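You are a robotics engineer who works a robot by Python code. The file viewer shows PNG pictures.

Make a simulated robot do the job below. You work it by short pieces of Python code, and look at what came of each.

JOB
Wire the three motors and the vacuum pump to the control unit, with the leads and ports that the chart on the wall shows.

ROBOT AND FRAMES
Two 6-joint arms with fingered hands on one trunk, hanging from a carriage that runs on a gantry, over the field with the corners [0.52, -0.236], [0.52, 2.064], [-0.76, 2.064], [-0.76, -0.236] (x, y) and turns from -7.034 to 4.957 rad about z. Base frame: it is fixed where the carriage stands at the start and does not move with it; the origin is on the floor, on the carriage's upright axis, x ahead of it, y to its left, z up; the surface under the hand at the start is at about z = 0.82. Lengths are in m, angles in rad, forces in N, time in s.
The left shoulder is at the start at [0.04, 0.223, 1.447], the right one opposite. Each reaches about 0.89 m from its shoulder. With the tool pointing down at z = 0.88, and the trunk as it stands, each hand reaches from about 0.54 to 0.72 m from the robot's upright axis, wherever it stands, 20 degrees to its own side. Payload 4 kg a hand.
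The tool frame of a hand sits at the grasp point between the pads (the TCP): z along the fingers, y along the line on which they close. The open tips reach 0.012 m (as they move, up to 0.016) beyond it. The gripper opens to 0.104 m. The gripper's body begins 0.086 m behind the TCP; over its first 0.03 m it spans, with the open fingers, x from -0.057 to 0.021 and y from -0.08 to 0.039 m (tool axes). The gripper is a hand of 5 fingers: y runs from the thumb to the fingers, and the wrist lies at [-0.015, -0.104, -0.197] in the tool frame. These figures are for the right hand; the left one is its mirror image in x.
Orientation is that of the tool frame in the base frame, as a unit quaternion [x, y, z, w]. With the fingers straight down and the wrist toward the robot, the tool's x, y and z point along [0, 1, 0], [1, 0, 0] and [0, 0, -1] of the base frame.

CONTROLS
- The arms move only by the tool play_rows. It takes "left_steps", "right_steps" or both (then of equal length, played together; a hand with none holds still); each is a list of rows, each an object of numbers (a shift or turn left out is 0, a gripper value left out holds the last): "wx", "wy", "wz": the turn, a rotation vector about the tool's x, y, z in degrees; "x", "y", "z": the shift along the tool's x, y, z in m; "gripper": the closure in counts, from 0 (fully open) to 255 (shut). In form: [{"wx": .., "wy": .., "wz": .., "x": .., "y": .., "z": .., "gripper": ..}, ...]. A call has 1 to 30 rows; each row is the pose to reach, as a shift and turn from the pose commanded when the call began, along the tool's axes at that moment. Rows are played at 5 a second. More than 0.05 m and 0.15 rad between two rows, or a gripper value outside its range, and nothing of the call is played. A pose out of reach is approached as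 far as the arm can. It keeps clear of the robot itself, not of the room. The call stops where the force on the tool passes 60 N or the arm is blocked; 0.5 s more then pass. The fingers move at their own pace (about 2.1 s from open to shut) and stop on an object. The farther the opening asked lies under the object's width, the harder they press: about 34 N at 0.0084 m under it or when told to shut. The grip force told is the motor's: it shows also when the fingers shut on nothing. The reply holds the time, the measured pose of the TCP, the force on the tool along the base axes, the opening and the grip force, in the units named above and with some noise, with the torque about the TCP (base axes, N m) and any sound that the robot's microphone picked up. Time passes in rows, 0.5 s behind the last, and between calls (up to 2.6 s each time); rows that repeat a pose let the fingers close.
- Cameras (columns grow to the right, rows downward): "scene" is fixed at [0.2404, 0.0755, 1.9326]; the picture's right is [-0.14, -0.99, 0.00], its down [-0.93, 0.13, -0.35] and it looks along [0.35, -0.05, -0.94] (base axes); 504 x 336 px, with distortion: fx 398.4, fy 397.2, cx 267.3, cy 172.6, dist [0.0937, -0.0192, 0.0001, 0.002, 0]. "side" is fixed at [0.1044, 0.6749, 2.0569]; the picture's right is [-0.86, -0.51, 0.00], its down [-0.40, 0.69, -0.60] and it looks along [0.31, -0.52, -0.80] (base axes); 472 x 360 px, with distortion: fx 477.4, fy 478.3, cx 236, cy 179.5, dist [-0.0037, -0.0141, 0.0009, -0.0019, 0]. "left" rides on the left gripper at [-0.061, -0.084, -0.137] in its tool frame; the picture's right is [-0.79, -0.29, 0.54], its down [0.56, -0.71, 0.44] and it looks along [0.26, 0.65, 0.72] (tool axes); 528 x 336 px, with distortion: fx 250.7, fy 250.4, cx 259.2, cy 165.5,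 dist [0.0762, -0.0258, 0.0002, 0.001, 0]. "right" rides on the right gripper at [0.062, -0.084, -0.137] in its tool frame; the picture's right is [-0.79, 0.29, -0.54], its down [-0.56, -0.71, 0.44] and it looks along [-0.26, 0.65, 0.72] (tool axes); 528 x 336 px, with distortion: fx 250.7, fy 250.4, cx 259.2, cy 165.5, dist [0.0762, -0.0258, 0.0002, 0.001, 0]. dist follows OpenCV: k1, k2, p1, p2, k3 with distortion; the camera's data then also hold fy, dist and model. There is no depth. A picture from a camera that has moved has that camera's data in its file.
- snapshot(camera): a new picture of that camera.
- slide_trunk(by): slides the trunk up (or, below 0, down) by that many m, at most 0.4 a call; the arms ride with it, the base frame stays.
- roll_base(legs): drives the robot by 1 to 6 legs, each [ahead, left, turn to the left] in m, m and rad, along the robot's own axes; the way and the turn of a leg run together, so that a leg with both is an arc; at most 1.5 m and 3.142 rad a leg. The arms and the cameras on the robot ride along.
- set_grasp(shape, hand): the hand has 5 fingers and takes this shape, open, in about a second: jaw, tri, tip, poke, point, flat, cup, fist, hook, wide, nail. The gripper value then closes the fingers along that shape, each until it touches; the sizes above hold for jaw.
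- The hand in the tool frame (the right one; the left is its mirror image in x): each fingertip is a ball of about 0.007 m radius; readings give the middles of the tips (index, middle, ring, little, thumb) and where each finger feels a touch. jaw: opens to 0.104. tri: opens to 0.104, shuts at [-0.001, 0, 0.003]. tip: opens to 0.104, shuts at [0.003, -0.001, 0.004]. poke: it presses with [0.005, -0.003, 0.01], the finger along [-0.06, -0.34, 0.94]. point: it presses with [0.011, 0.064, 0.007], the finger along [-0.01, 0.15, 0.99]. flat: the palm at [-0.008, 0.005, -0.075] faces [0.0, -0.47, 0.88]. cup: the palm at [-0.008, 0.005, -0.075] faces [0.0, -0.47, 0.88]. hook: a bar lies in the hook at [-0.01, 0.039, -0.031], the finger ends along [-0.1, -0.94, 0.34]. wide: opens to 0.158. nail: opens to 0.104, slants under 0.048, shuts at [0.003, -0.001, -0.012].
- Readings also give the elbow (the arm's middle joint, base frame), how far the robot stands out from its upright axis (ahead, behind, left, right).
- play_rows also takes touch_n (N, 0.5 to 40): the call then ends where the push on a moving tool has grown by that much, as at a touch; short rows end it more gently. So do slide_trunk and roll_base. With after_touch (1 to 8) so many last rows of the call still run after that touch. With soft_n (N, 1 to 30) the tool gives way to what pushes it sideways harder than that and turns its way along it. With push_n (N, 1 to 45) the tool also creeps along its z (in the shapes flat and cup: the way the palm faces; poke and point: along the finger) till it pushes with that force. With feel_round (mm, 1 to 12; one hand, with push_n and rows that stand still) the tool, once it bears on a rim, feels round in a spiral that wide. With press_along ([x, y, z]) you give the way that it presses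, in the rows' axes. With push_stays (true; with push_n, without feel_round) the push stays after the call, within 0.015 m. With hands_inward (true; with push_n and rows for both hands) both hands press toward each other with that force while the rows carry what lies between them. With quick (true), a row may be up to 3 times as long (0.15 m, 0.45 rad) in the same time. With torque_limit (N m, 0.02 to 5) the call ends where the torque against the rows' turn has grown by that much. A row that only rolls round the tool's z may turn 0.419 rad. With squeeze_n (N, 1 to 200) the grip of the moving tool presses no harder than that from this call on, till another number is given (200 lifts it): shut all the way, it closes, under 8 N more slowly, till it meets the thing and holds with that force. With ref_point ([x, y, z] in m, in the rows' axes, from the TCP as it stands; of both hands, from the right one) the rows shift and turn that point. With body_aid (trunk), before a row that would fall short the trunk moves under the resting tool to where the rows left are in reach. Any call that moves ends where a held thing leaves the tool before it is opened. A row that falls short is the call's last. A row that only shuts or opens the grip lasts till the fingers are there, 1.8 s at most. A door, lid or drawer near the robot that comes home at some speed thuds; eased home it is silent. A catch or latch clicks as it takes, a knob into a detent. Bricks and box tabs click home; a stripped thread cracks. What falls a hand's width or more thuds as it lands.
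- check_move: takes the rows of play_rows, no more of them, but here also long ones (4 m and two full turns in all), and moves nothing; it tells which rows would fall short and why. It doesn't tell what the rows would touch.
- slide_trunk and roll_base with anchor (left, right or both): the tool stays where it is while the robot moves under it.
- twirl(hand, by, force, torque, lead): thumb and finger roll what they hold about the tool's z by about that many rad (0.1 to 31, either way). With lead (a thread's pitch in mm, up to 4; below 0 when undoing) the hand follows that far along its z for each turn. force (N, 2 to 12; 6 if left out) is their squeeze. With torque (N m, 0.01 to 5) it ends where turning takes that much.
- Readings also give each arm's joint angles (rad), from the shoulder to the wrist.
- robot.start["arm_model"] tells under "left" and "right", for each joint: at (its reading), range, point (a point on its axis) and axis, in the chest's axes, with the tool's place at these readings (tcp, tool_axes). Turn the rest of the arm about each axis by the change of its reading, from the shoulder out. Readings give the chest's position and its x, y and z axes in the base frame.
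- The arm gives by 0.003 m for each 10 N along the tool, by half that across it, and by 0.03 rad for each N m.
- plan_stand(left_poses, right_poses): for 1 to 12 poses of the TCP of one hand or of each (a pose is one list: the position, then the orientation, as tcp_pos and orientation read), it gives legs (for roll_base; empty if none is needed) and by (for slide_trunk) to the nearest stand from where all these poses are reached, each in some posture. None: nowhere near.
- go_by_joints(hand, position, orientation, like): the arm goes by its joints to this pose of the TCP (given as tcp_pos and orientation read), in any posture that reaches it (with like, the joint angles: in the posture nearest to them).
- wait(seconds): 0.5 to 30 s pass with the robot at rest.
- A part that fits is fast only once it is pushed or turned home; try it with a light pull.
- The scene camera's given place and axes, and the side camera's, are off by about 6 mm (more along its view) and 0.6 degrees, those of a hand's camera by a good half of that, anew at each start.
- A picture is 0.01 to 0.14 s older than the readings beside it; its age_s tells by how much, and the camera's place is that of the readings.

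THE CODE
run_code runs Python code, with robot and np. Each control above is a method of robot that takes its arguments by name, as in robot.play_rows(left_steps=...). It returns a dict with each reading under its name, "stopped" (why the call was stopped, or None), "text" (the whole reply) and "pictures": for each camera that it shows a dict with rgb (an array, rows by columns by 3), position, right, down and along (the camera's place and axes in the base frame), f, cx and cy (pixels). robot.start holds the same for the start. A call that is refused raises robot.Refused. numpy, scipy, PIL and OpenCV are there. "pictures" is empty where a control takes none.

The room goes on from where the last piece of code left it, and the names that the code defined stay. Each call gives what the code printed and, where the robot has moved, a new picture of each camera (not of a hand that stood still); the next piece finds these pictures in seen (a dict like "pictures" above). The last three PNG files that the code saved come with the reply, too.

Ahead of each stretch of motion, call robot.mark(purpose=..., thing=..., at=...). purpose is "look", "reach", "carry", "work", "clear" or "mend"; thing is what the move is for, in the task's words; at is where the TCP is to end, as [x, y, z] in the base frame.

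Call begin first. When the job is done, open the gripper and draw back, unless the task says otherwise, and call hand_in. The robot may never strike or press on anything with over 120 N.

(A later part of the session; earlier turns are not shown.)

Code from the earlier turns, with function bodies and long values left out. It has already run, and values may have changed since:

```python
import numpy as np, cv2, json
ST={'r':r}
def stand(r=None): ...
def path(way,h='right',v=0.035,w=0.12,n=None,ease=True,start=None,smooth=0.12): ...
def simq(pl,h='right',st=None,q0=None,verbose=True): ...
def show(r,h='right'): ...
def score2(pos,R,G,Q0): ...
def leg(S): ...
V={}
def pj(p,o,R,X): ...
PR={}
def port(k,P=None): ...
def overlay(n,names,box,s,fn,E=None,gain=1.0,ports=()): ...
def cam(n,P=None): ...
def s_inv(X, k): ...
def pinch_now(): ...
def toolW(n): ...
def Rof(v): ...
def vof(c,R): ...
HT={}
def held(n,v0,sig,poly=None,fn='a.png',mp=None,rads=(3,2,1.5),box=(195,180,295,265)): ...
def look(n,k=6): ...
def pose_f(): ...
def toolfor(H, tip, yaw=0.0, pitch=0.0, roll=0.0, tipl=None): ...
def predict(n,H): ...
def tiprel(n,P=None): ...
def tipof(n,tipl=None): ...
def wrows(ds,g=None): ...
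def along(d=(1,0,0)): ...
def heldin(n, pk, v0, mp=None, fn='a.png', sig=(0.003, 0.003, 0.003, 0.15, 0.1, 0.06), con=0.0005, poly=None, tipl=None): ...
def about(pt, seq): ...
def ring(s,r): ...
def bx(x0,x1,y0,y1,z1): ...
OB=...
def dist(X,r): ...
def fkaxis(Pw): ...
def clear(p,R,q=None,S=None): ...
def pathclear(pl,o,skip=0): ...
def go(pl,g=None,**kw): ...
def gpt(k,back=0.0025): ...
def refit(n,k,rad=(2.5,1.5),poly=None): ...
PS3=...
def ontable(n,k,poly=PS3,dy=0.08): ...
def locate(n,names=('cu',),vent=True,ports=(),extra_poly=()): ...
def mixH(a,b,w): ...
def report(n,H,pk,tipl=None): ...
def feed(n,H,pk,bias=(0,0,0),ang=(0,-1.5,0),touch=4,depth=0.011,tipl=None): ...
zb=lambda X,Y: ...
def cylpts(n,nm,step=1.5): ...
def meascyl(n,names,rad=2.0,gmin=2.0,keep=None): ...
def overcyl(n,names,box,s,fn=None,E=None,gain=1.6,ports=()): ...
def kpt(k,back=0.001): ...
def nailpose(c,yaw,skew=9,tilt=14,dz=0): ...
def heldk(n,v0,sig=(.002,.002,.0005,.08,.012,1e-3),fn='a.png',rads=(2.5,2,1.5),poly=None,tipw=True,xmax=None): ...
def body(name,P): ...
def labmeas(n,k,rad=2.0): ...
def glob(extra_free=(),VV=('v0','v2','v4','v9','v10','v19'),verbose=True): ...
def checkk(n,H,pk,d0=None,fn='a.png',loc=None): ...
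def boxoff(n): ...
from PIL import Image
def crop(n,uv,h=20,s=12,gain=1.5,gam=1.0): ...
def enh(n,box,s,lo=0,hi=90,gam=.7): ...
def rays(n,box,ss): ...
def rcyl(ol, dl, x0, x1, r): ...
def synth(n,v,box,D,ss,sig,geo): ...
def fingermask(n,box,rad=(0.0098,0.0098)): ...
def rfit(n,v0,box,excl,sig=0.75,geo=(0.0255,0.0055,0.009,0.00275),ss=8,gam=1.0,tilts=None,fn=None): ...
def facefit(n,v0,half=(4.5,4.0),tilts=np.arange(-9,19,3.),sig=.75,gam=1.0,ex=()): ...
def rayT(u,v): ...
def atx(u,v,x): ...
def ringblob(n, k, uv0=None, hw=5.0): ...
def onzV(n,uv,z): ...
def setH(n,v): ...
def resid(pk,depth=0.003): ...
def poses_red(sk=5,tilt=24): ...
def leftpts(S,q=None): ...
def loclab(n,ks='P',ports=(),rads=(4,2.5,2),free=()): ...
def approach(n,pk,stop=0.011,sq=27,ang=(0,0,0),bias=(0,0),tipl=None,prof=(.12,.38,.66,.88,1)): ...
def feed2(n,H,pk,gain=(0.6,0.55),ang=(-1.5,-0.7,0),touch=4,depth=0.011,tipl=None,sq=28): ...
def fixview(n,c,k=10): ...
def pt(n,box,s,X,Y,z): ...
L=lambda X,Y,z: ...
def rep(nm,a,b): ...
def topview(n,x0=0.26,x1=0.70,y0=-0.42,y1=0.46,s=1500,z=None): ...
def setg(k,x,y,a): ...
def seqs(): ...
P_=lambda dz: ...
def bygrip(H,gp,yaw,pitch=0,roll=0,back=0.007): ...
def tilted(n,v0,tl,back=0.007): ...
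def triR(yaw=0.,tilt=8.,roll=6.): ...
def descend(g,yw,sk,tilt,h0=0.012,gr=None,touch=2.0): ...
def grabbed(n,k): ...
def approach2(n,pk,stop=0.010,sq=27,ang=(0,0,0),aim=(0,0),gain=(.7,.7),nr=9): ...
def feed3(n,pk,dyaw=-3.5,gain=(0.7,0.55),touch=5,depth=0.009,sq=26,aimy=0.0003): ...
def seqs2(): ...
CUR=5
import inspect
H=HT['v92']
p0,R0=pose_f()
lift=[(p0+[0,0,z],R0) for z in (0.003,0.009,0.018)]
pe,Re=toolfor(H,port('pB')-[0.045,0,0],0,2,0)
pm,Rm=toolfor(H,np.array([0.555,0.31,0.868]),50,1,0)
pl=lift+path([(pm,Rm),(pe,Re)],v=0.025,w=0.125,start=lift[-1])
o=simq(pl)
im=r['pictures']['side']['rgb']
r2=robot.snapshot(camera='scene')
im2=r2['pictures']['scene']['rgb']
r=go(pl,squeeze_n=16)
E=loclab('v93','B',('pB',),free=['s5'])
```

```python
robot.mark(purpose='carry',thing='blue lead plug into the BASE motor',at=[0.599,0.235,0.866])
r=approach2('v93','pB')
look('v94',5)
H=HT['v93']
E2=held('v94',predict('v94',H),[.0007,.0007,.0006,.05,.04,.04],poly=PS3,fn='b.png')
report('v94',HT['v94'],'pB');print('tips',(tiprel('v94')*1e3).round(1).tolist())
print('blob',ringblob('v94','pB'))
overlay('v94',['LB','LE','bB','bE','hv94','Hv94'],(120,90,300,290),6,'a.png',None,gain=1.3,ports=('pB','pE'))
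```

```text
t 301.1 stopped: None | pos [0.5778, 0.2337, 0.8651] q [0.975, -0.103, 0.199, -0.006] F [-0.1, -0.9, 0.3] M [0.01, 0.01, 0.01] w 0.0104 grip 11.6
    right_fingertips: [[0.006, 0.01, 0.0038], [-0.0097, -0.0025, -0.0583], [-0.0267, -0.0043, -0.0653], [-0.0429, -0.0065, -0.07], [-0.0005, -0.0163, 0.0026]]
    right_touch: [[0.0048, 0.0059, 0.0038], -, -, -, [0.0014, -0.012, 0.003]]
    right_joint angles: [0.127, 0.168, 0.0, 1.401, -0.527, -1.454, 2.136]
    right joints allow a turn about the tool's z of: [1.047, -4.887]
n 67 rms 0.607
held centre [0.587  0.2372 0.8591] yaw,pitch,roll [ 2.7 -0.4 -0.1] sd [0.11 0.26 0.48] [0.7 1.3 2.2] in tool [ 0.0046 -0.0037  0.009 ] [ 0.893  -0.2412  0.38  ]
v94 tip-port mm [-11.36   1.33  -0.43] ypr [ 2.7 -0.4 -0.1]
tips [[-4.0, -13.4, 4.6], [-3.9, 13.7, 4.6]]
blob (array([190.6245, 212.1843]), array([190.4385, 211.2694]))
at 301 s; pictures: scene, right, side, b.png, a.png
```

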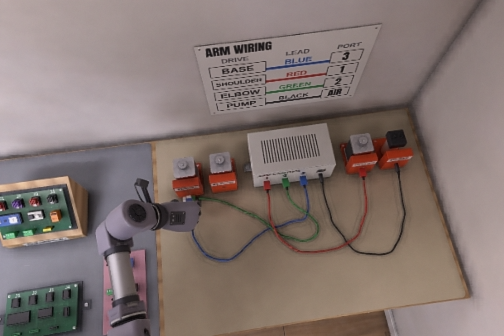

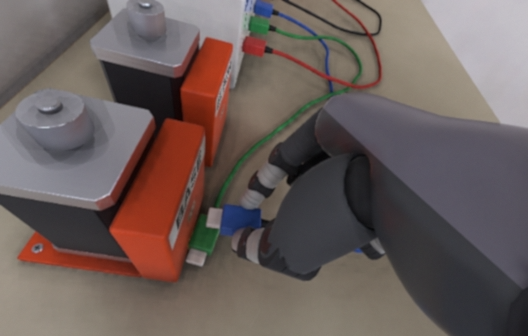

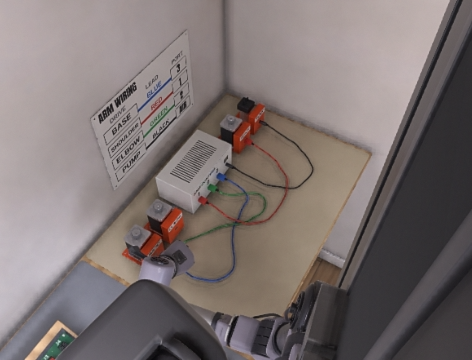

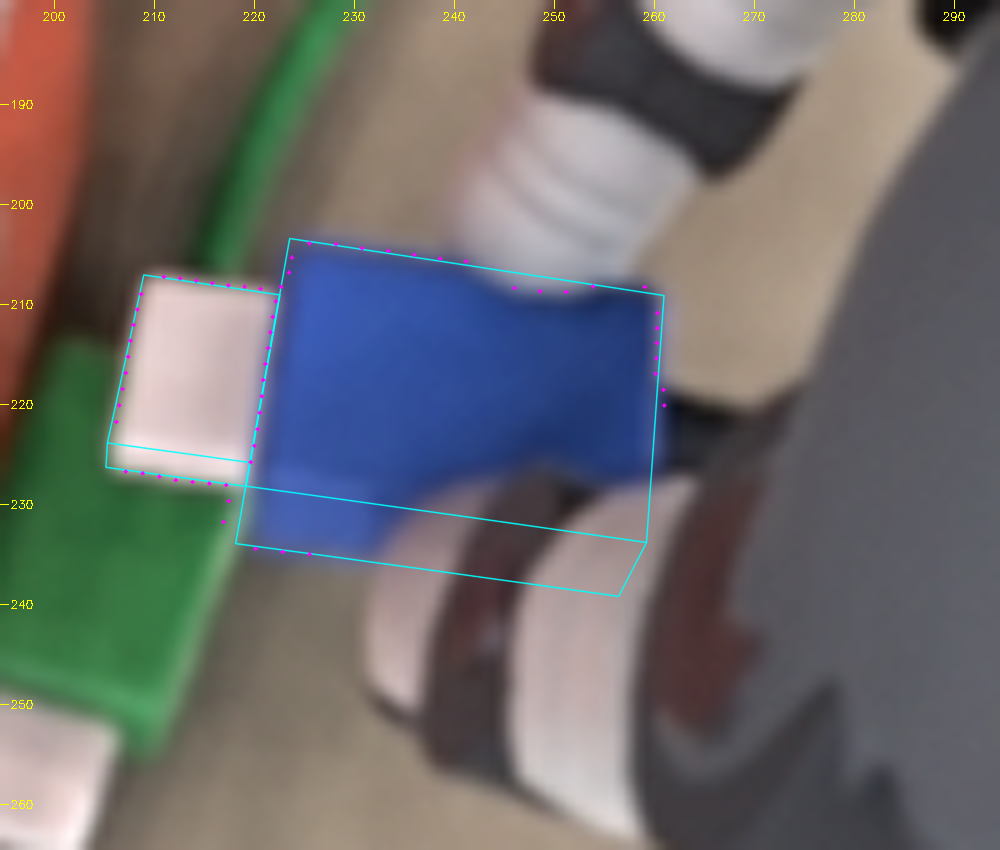

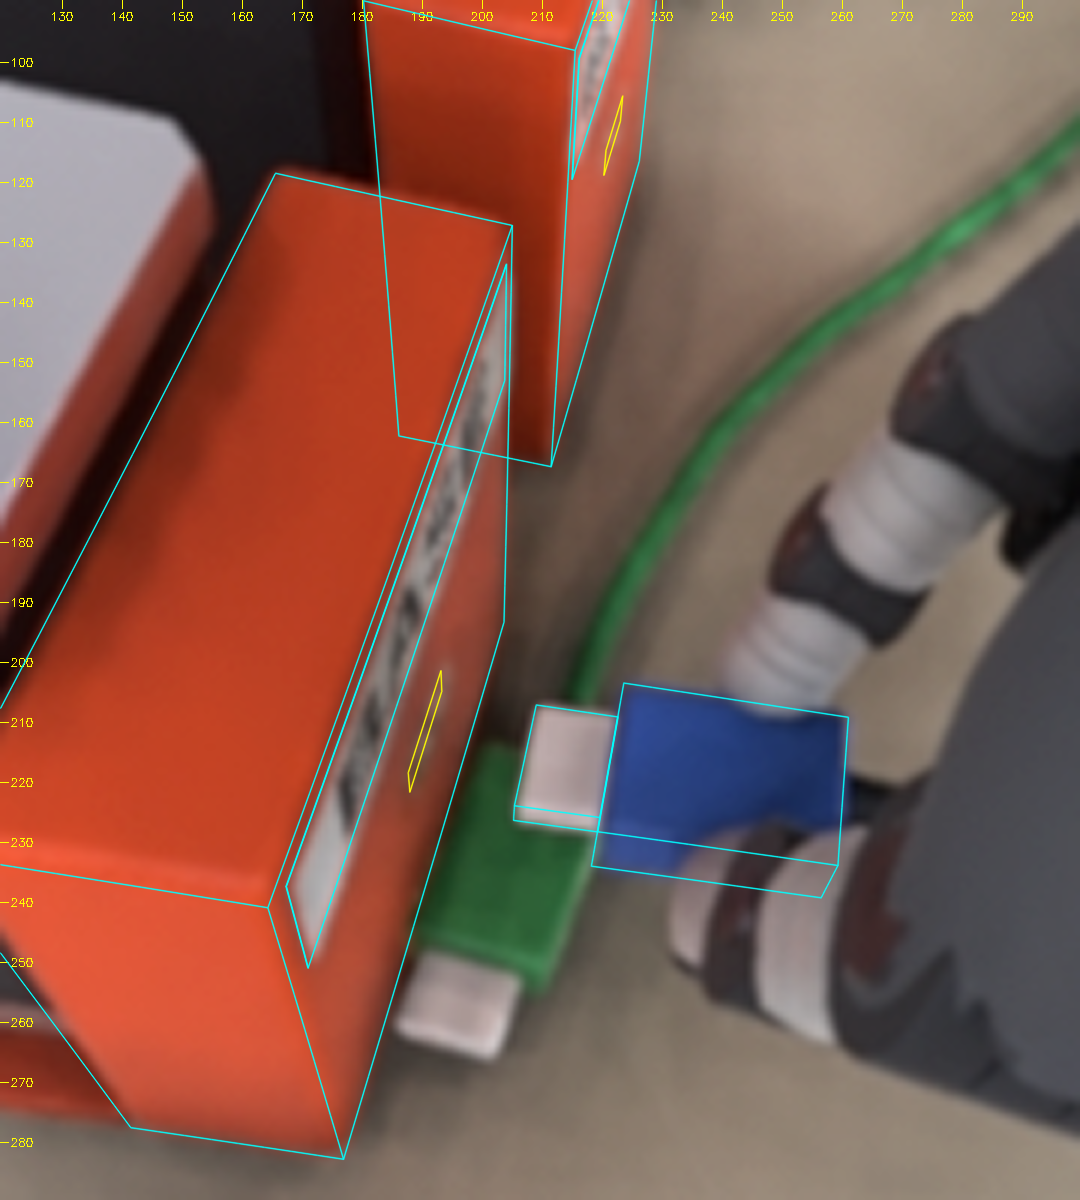

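```python
robot.mark(purpose='work',thing='blue lead plug into the BASE motor',at=[0.598,0.235,0.866])
r=feed3('v94','pB',dyaw=-0.3,aimy=0.0005)
look('v95',4)
H=HT['v94']
E2=held('v95',predict('v95',H),[.001,.0007,.0006,.06,.04,.04],poly=PS3,fn=None)
report('v95',HT['v95'],'pB');print('tips',(tiprel('v95')*1e3).round(1).tolist());resid('pB')
overlay('v95',['LB','bB','hv95','Hv95'],(170,170,290,270),9,'a.png',E2,gain=1.3,ports=('pB',))
```

```text
t 304.1 stopped: stopped in row 12 (right hand): the force on the tool changed by as much as was asked; the commanded pose now lies on the row's line, as far along as the tool got | pos [0.5929, 0.2335, 0.8657] q [0.973, -0.129, 0.193, 0.001] F [-2.4, -1.9, -0.9] M [-0.06, 0.0, -0.07] w 0.0074 grip 26.4
    right_fingertips: [[0.006, 0.01, 0.0038], [-0.0097, -0.0025, -0.0583], [-0.0267, -0.0043, -0.0653], [-0.0429, -0.0065, -0.07], [-0.0014, -0.0149, 0.0033]]
    right_touch: [[0.0047, 0.0065, 0.0038], -, -, -, [0.0001, -0.0112, 0.0034]]
    right_joint angles: [0.199, 0.161, 0.0, 1.314, -0.538, -1.477, 2.175]
    right joints allow a turn about the tool's z of: [1.047, -4.887]
    stopped in row 12 (right hand): the force on the tool changed by as much as was asked; the commanded pose now lies on the row's line, as far along as the tool got
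n 54 rms 0.594
held centre [0.6009 0.2356 0.8599] yaw,pitch,roll [1.2 2.4 0. ] sd [0.14 0.28 0.52] [0.8 1.4 2.2] in tool [ 0.0039 -0.003   0.0085] [ 0.8696 -0.2682  0.4146]
v95 tip-port mm [ 2.59 -0.86 -0.7 ] ypr [1.2 2.4 0. ]
tips [[-3.6, -12.8, 4.3], [-3.6, 13.1, 3.2]]
socket moment [-0.045 -0.043 -0.019]
at 304 s; pictures: scene, right, side, a.png
```

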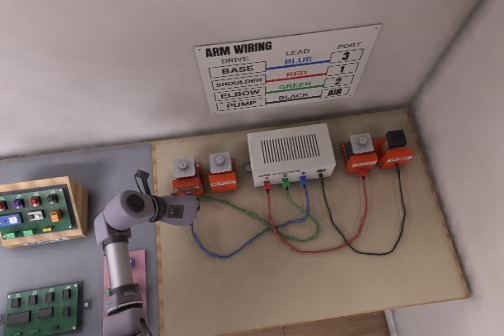

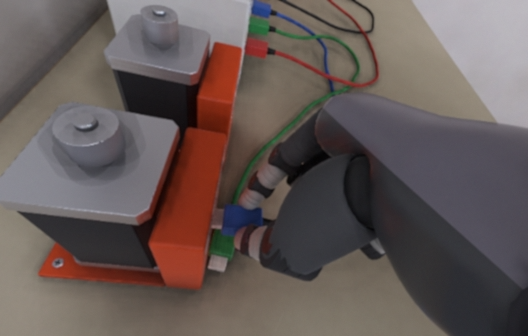

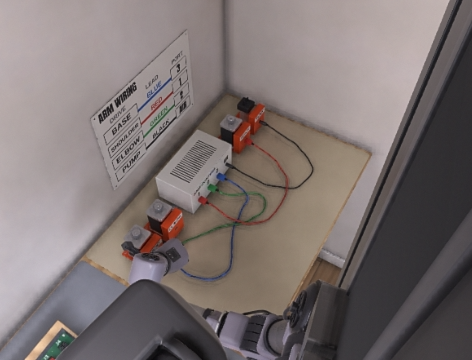

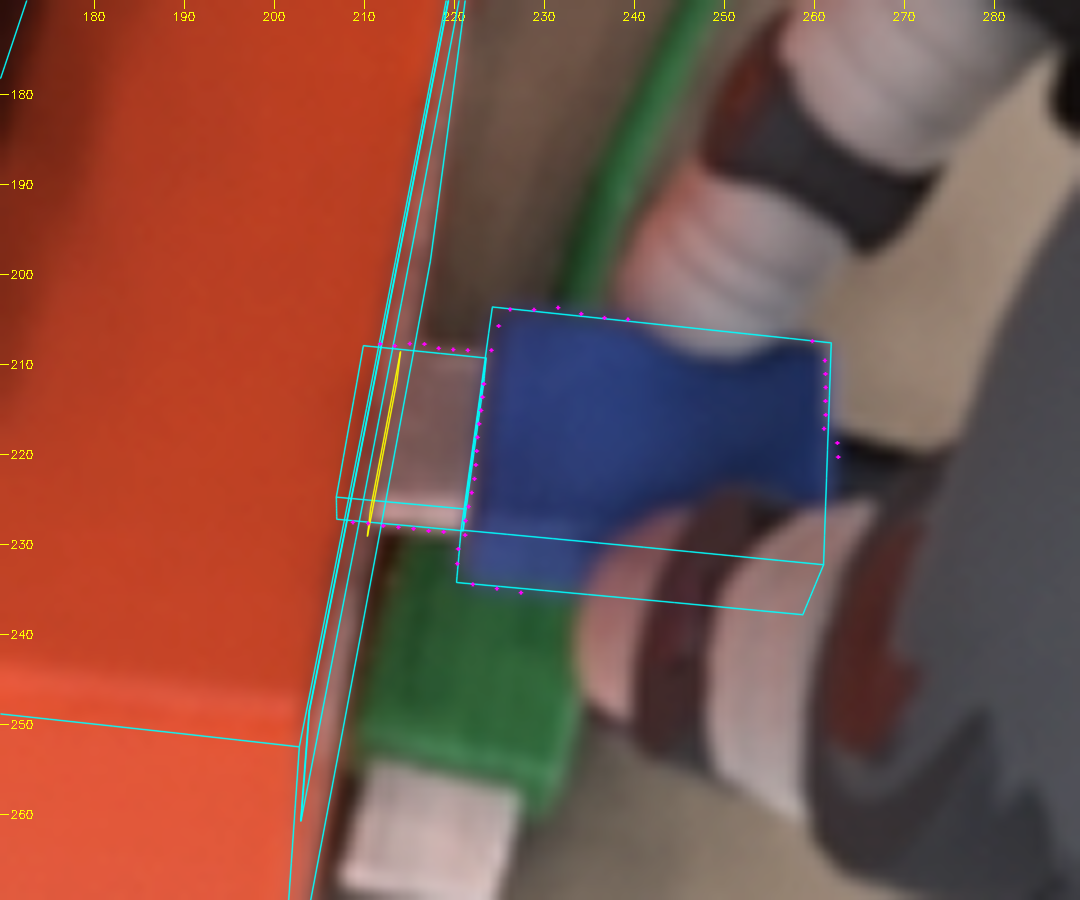

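```python
d=np.array([1,0.14,0.05]);d/=np.linalg.norm(d)
r=show(robot.play_rows(right_steps=[{}]*8,push_n=17,press_along=along(d),squeeze_n=28))
look('v96',4)
H=HT['v95']
E2=held('v96',predict('v96',H),[.0015,.001,.0008,.08,.05,.04],poly=PS3,fn=None)
report('v96',HT['v96'],'pB');print('tips',(tiprel('v96')*1e3).round(1).tolist());resid('pB')
overlay('v96',['LB','bB','hv96','Hv96'],(170,170,290,270),9,'a.png',E2,gain=1.5,ports=('pB',))
```

```text
t 306.0 stopped: None | pos [0.6005, 0.2335, 0.8666] q [0.973, -0.13, 0.19, 0.001] F [-12.4, -2.0, 2.6] M [-0.01, 0.0, -0.05] w 0.0081 grip 28.3
    right_mean force: [-9.99, -2.51, 1.76]
    right_fingertips: [[0.006, 0.01, 0.0038], [-0.0097, -0.0025, -0.0583], [-0.0267, -0.0043, -0.0653], [-0.0429, -0.0065, -0.07], [0.0002, -0.0152, 0.0034]]
    right_touch: [[0.0044, 0.0069, 0.0042], -, -, -, [0.0017, -0.0101, 0.0022]]
    right_joint angles: [0.232, 0.157, 0.0, 1.272, -0.541, -1.473, 2.171]
    right joints allow a turn about the tool's z of: [1.047, -4.887]
    heard: snap
n 26 rms 0.613
held centre [0.6085 0.2351 0.8605] yaw,pitch,roll [ 7.  -0.3  0.3] sd [0.2  0.42 0.7 ] [1.4 2.3 2.3] in tool [ 0.0037 -0.0015  0.0082] [ 0.8591 -0.3681  0.3556]
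v96 tip-port mm [10.02  0.9   0.99] ypr [ 7.  -0.3  0.3]
tips [[-3.8, -11.1, 4.5], [0.4, 14.4, 3.8]]
socket moment [ 0.005 -0.036 -0.015]
at 306 s; pictures: scene, right, side, a.png
```

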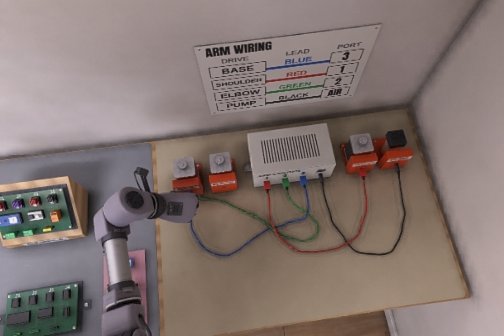

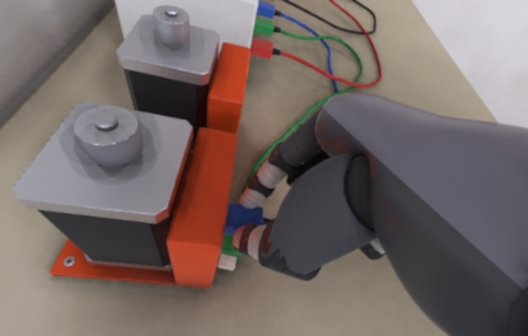

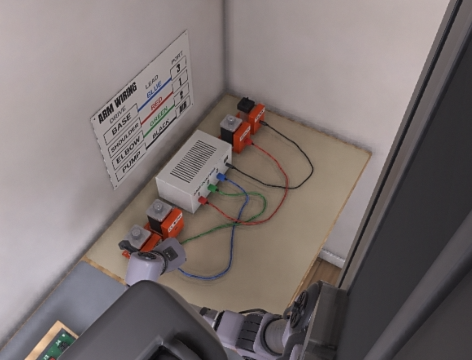

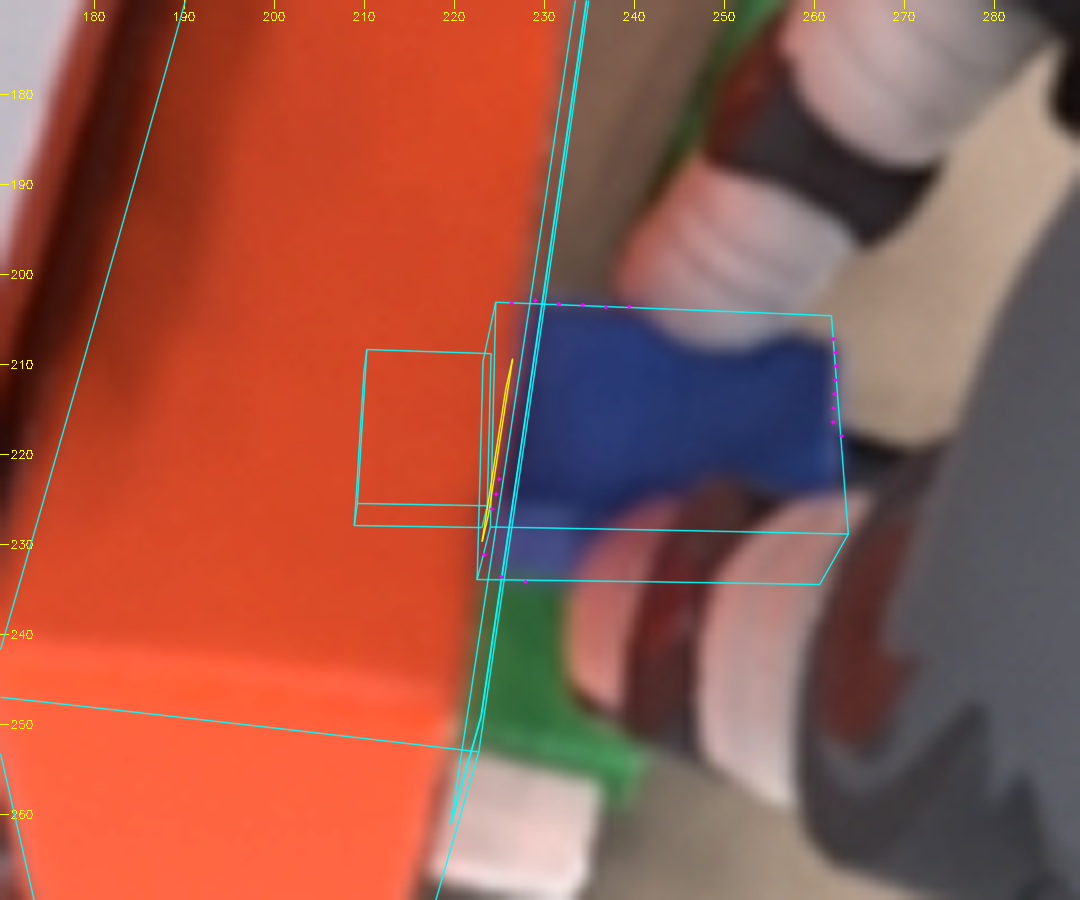

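```python
robot.mark(purpose='work',thing='light pull on the blue plug in BASE',at=[0.597,0.2335,0.866])
r=show(robot.play_rows(right_steps=[{}]*6,push_n=2.5,press_along=along(-d),squeeze_n=28))
look('v97',4)
E2=held('v97',predict('v97',HT['v95']),[.0015,.001,.0008,.08,.05,.04],poly=PS3,fn=None)
report('v97',HT['v97'],'pB');resid('pB')
overlay('v97',['LB','bB','hv97','Hv97'],(170,170,290,270),9,'a.png',E2,gain=1.5,ports=('pB',))
```

```text
t 307.4 stopped: None | pos [0.597, 0.2344, 0.8656] q [0.972, -0.127, 0.196, -0.002] F [3.8, 0.7, -3.1] M [-0.01, 0.02, 0.03] w 0.008 grip 28.2
    right_mean force: [0.34, -0.61, -1.45]
    right_fingertips: [[0.006, 0.01, 0.0038], [-0.0097, -0.0025, -0.0583], [-0.0267, -0.0043, -0.0653], [-0.0429, -0.0065, -0.07], [0.0018, -0.0159, 0.0034]]
    right_touch: [[0.0058, 0.0067, 0.0047], -, -, -, [0.0027, -0.0108, 0.003]]
    right_joint angles: [0.204, 0.159, 0.0, 1.306, -0.538, -1.464, 2.173]
    right joints allow a turn about the tool's z of: [1.047, -4.887]
n 43 rms 0.589
held centre [0.6071 0.2372 0.8596] yaw,pitch,roll [-1.5  0.7  0.4] sd [0.17 0.33 0.63] [1.  2.1 2.2] in tool [ 0.0059 -0.0032  0.0091] [ 0.8925 -0.2176  0.3951]
v97 tip-port mm [ 8.77 -0.28 -0.32] ypr [-1.5  0.7  0.4]
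socket moment [-0.006 -0.016  0.046]
at 307 s; pictures: scene, side, a.png
```

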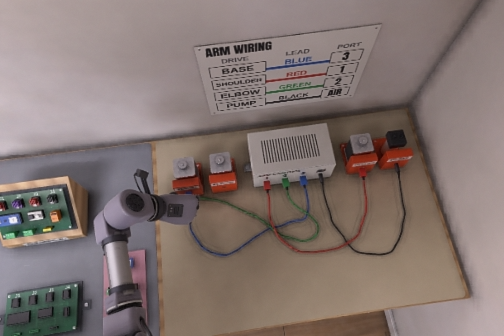

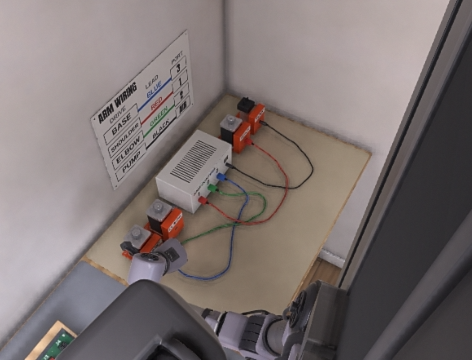

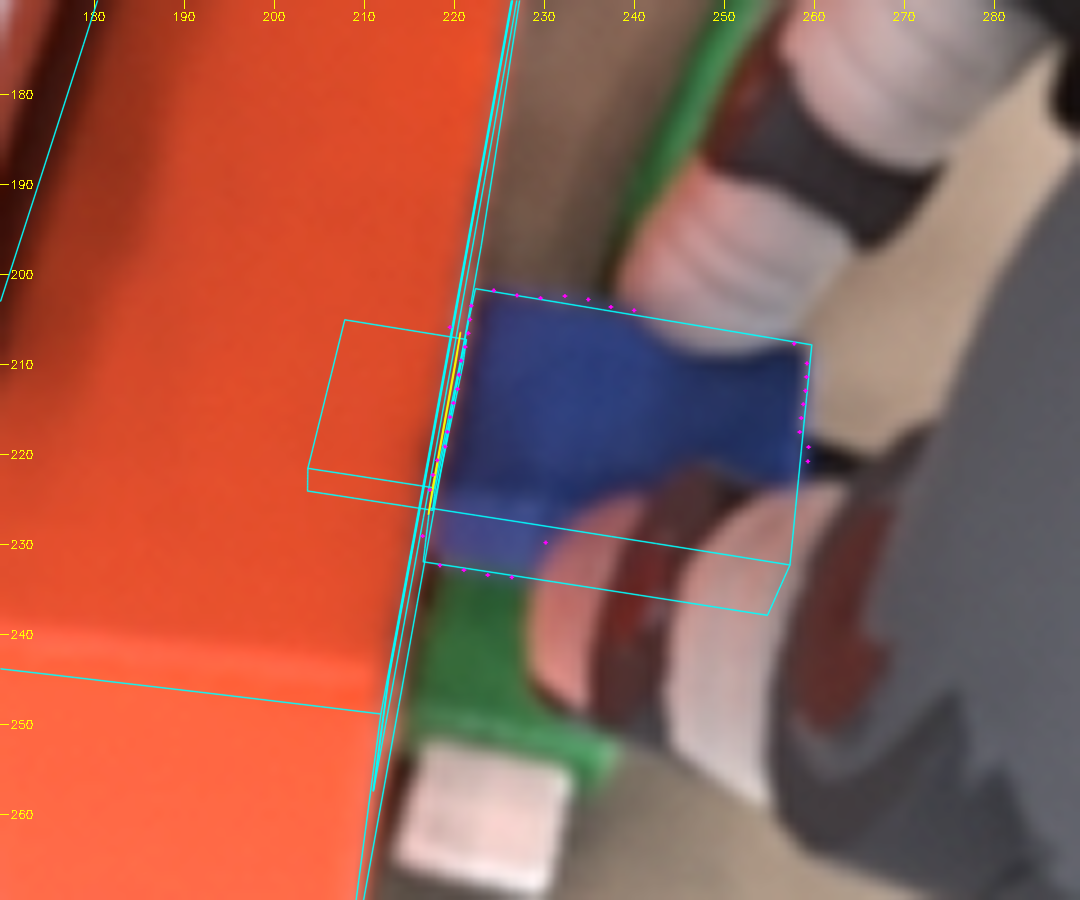

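```python
print(PR['ggrL'])
E=refit('v93','grL',(3,2,1.5),poly=PS3)
overlay('v93',['ggrL','GgrL','bB'],(120,170,220,280),9,'a.png',E,gain=1.5,ports=('pB',))
c,Rb,hs=body('ggrL',PR);print(c,hs);print([(c+Rb@(np.array([a,b,1])*hs)).round(4) for a in(-1,1) for b in(-1,1)])
print(body('bB',PR));print(OB)
im=topview('v93',0.42,0.66,0.0,0.32,3000);Image.fromarray(im).save('b.png')
fixview('sc6','scene',4)
im=topview('sc6',0.38,0.70,-0.1,0.36,2400);Image.fromarray(im).save('c.png')
```

```text
[0.6083 0.2193 1.6982]
grL [0.6094 0.2188] 91.1
[0.6094 0.2188 0.8265] [0.0129 0.0088 0.0049]
[array([0.6184, 0.2061, 0.8314]), array([0.6008, 0.2057, 0.8314]), array([0.6179, 0.2319, 0.8314]), array([0.6003, 0.2316, 0.8314])]
(array([0.6323, 0.2367, 0.8625]), array([[ 1.    , -0.0002,  0.    ],
       [ 0.0002,  1.    ,  0.    ],
       [ 0.    ,  0.    ,  1.    ]]), array([0.0118, 0.0358, 0.0409]))
{'cu': (array([ 0.6195, -0.1795,  0.    ]), array([0.748 , 0.0485, 0.9195])), 'S': (array([ 0.6195, -0.301 ,  0.    ]), array([ 0.645, -0.229,  0.903])), 'Sm': (array([ 0.646, -0.293,  0.   ]), array([ 0.704, -0.237,  0.922])), 'Ss': (array([ 0.663, -0.277,  0.   ]), array([ 0.687, -0.253,  0.938])), 'P': (array([ 0.6195, -0.401 ,  0.    ]), array([ 0.645, -0.329,  0.903])), 'Pm': (array([ 0.65, -0.39,  0.  ]), array([ 0.7 , -0.34,  0.95])), 'E': (array([0.6195, 0.099 , 0.    ]), array([0.645, 0.171, 0.903])), 'Em': (array([0.646, 0.107, 0.   ]), array([0.704, 0.163, 0.922])), 'Es': (array([0.663, 0.123, 0.   ]), array([0.687, 0.147, 0.938])), 'B': (array([0.6195, 0.199 , 0.    ]), array([0.645, 0.271, 0.903])), 'Bm': (array([0.646, 0.207, 0.   ]), array([0.704, 0.263, 0.922])), 'Bs': (array([0.663, 0.223, 0.   ]), array([0.687, 0.247, 0.938])), 'wallR': (array([-2., -2.,  0.]), array([ 2.    ,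 -0.4815,  3.    ])), 'wallB': (array([ 0.827, -2.   ,  0.   ]), array([2, 2, 3])), 'wedge': (array([0.548, 0.524, 0.   ]), array([0.682, 0.85 , 0.95 ]))}
at 307 s; pictures: a.png, b.png, c.png
```

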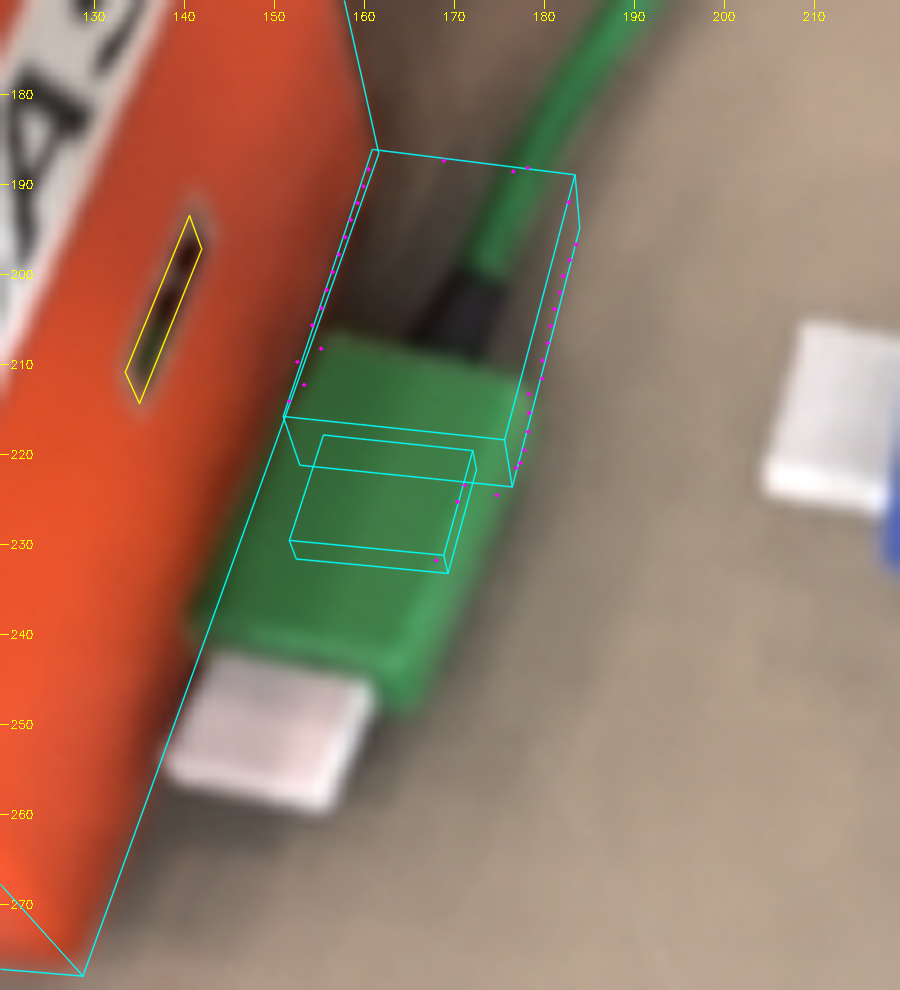

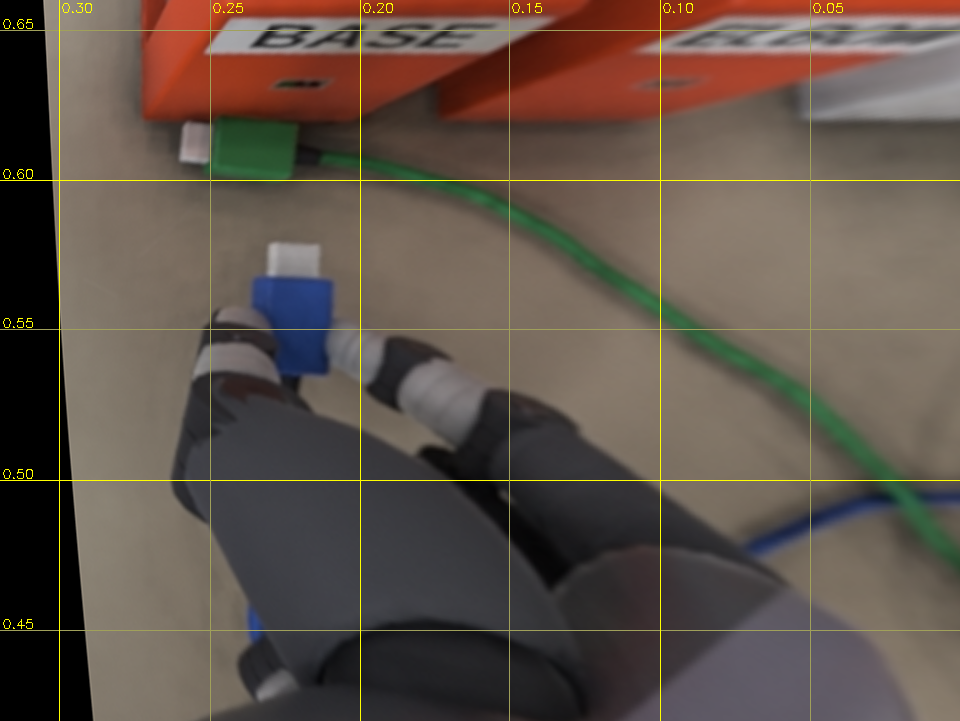

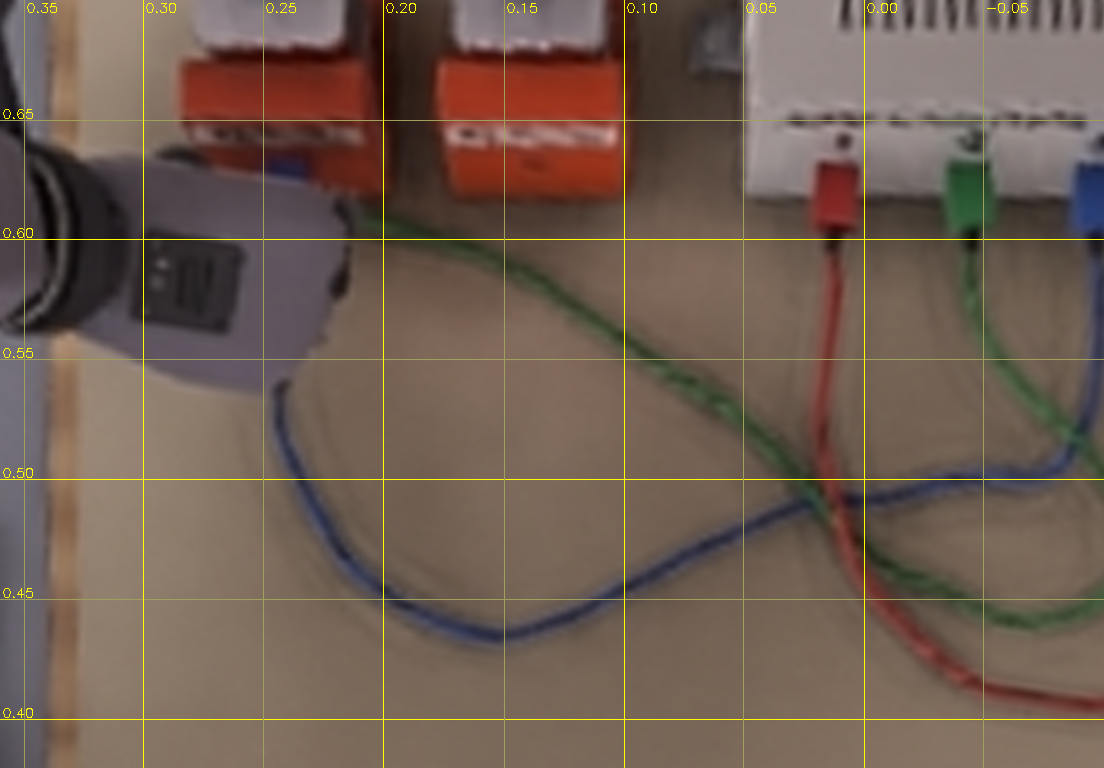

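```python
setg('grL',0.610,0.2375,88)
E=refit('v93','grL',(3,2,1.5),poly=PS3)
overlay('v93',['ggrL','GgrL','bB'],(120,170,220,280),9,'a.png',E,gain=1.5,ports=('pB',))
c,Rb,hs=body('ggrL',PR);print(c,hs);print([(c+Rb@(np.array([a,b,1])*hs)).round(4) for a in(-1,1) for b in(-1,1)])
E=refit('v94','grL',(2,1.5),poly=PS3)
c,Rb,hs=body('ggrL',PR);print([(c+Rb@(np.array([a,b,1])*hs)).round(4) for a in(-1,1) for b in(-1,1)])
overlay('v94',['ggrL','GgrL','bB'],(160,170,260,280),9,'b.png',E,gain=1.5,ports=('pB',))
print(s_inv([0.61,0.228,0.8385],CUR), pinch_now(), PR['s5'])
# index finger joints: rays from the hand camera cut with the finger's plane
p,R=toolW('v93');o,Rc=cam('v93');ot=R.T@(o-p)
for uv in[(249,206),(258,188),(268,174),(277,157),(298,140)]:
    X=onzV('v93',uv,0.8);dt=R.T@(X-o);print(uv,[(ot+dt*(x-ot[0])/dt[0]).round(4) for x in(0.006,0.009,0.012)])
```

```text
grL [0.61   0.2378] 83.6
[0.61   0.2378 0.8265] [0.0129 0.0088 0.0049]
[array([0.6173, 0.2239, 0.8314]), array([0.5999, 0.2259, 0.8314]), array([0.6202, 0.2496, 0.8314]), array([0.6027, 0.2516, 0.8314])]
grL [0.6106 0.2378] 86.3
[array([0.6185, 0.2244, 0.8314]), array([0.601 , 0.2255, 0.8314]), array([0.6202, 0.2502, 0.8314]), array([0.6027, 0.2513, 0.8314])]
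[0.6098 0.2264 0.8385] (array([0.6013, 0.2231, 0.8638]), array([0.6038, 0.2492, 0.864 ])) [-0.0003  0.0009  0.0012]
(249, 206) [array([0.006 , 0.0045, 0.    ]), array([ 0.009 , -0.0005, -0.0077]), array([ 0.012 , -0.0055, -0.0154])]
(258, 188) [array([ 0.006 ,  0.0188, -0.0033]), array([ 0.009 ,  0.0129, -0.0109]), array([ 0.012 ,  0.0071, -0.0184])]
(268, 174) [array([ 0.006 ,  0.0278, -0.0113]), array([ 0.009 ,  0.0214, -0.0184]), array([ 0.012 ,  0.0151, -0.0255])]
(277, 157) [array([ 0.006 ,  0.0422, -0.0159]), array([ 0.009 ,  0.0351, -0.0227]), array([ 0.012 ,  0.0279, -0.0295])]
(298, 140) [array([ 0.006 ,  0.0434, -0.0387]), array([ 0.009 ,  0.0362, -0.0442]), array([ 0.012 ,  0.0289, -0.0497])]
at 307 s; pictures: a.png, b.png
```

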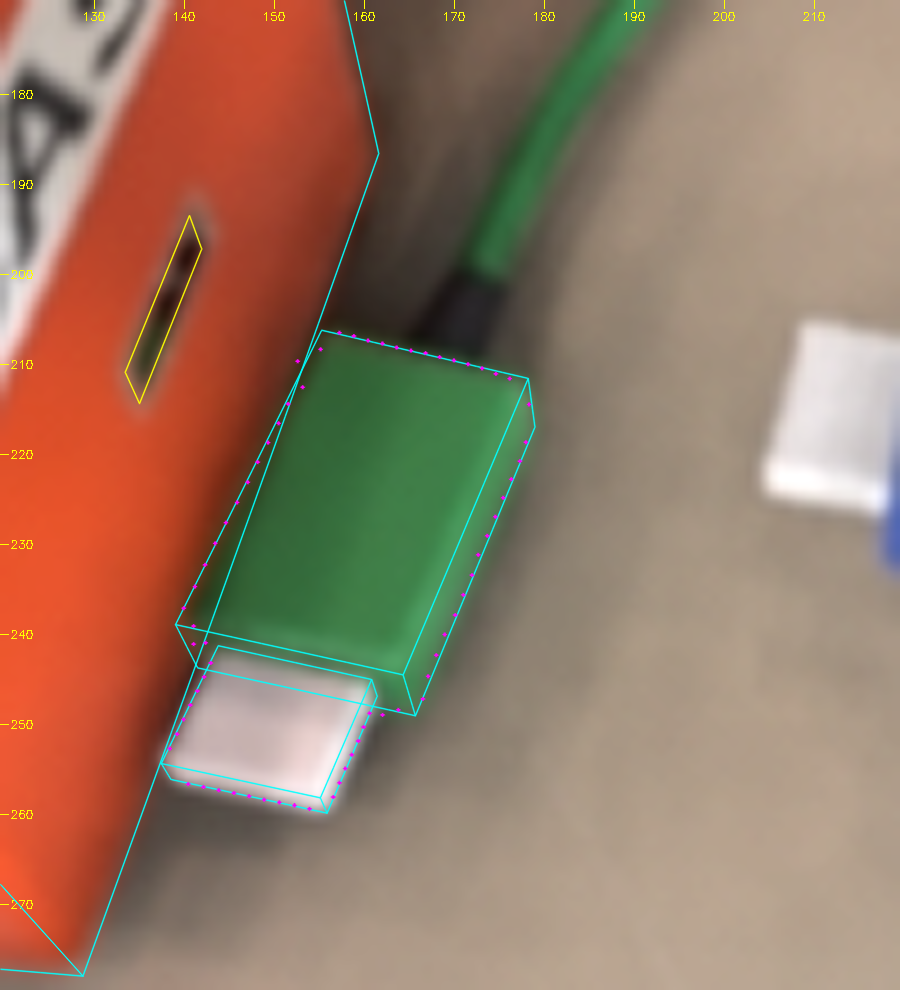

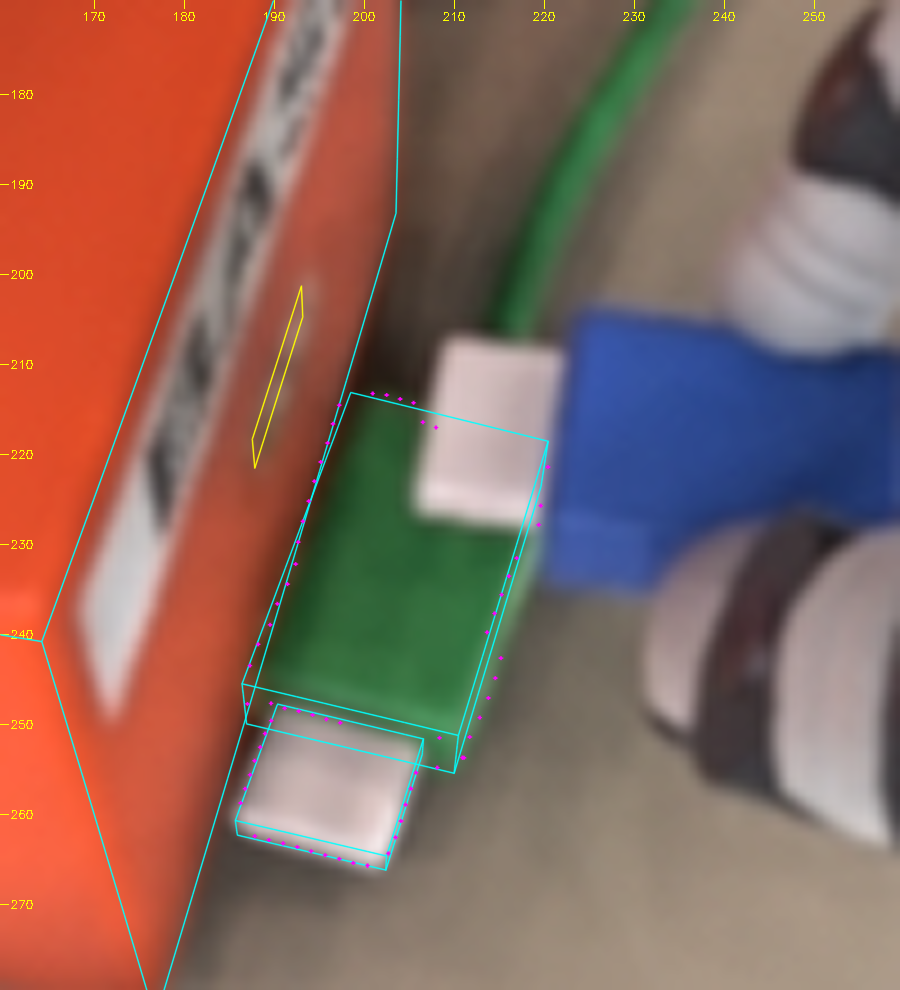

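```python
setg('grL',0.610,0.2378,84)
robot.mark(purpose='clear',thing='let go of the blue plug',at=[0.597,0.2344,0.8656])
r=show(robot.play_rows(right_steps=[{'gripper':155}]))
look('v98',4)
print(pinch_now())
overlay('v98',['ggrL','GgrL','bB'],(170,100,340,290),6,'a.png',None,gain=1.4,ports=('pB',))
p,R=toolW('v98');o,Rc=cam('v98');print(pj(V['v98'],o,Rc,np.array(r['right_fingertips'])[[0,4]]@R.T+p))
```

```text
t 309.9 stopped: None | pos [0.5972, 0.2346, 0.8655] q [0.972, -0.127, 0.196, -0.002] F [-0.6, 0.3, -0.7] M [-0.02, 0.03, -0.02] w 0.0428 grip 0.0
    right_mean force: [0.38, -0.1, 0.38]
    right_fingertips: [[0.0082, 0.0277, 0.0038], [-0.0096, -0.0037, -0.0469], [-0.0265, -0.0069, -0.0566], [-0.0419, -0.0091, -0.0628], [-0.0009, -0.0275, 0.003]]
    right_joint angles: [0.206, 0.159, 0.0, 1.302, -0.538, -1.464, 2.175]
    right joints allow a turn about the tool's z of: [1.047, -4.887]
Traceback (most recent call last):
  File "code165", line 5, in <module>
    look('v98',4)
    ~~~~^^^^^^^^^
  File "code28", line 14, in look
    view(n,k);STN[n]=CUR;regview(n);fuseview(n);return V[n]
                         ~~~~~~~^^^
  File "code20", line 17, in regview
    V[n]['R0']=Rc(V[n]);V[n]['sm']=gaussian_filter(V[n]['f32'],(.6,.6,0))
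               ~~^^^^^^
TypeError: 'numpy.ndarray' object is not callable
at 310 s; pictures: scene, right, side
```

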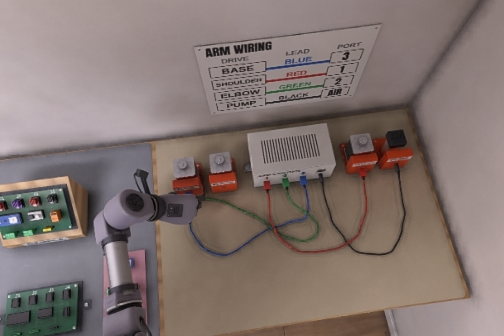

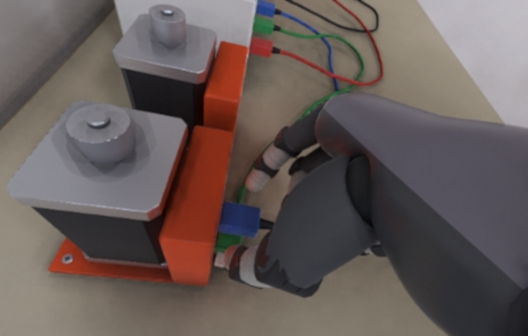

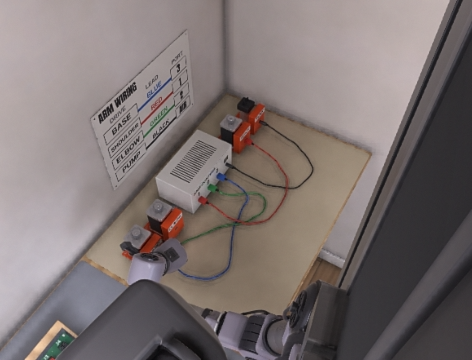

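```python
import linecache,re
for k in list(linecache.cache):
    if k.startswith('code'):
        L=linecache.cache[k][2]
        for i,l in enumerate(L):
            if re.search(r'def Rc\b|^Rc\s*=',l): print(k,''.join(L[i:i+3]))
fn_names=set()
for k in list(linecache.cache):
    if k.startswith('code'):
        for l in linecache.cache[k][2]:
            m=re.match(r'def (\w+)\(',l)
            if m: fn_names.add(m.group(1))
print([n for n in fn_names if not callable(globals().get(n))]);print(sorted(fn_names))
```

```text
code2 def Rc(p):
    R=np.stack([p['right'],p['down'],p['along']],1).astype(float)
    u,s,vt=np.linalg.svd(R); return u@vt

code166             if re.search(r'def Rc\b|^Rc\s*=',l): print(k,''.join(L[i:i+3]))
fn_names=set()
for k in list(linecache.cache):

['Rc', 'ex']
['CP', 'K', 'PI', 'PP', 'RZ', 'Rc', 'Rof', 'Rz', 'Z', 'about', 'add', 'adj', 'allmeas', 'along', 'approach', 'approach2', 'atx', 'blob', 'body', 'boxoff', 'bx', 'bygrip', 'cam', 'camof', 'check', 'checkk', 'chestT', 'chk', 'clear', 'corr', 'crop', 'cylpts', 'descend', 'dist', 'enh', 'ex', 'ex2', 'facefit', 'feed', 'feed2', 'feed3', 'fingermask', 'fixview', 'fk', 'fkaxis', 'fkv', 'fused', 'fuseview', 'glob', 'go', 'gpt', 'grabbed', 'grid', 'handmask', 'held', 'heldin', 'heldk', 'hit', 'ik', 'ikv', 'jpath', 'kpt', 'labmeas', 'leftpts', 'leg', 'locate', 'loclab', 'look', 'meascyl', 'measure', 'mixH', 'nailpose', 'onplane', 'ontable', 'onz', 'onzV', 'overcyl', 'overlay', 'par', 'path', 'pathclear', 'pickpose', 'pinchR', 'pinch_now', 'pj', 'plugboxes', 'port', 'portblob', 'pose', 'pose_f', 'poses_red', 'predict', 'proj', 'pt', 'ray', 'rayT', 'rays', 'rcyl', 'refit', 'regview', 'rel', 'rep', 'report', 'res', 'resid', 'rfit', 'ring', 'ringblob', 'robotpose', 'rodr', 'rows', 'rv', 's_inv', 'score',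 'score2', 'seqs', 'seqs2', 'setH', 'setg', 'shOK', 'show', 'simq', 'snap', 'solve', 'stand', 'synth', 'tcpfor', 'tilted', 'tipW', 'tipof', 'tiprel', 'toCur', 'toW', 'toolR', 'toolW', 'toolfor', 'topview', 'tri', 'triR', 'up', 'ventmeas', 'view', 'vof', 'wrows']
at 310 s; pictures: none, as the robot has not moved
```

```python
def Rc(p):
    R=np.stack([p['right'],p['down'],p['along']],1).astype(float)
    u,s,vt=np.linalg.svd(R); return u@vt
look('v98',4)
print(pinch_now())
overlay('v98',['ggrL','GgrL','bB'],(170,100,340,290),6,'a.png',None,gain=1.4,ports=('pB',))
p_,R_=toolW('v98');o_,Rcam=cam('v98');TI=np.array(ST['r']['right_fingertips'])[0];TT=np.array(ST['r']['right_fingertips'])[4]
print(pj(V['v98'],o_,Rcam,np.array([TI,TT])@R_.T+p_))
```

```text
(array([0.5991, 0.2056, 0.8636]), array([0.6043, 0.2613, 0.8639]))
[[254.0159 180.8264]
 [238.5031 256.897 ]]
at 310 s; pictures: a.png
```

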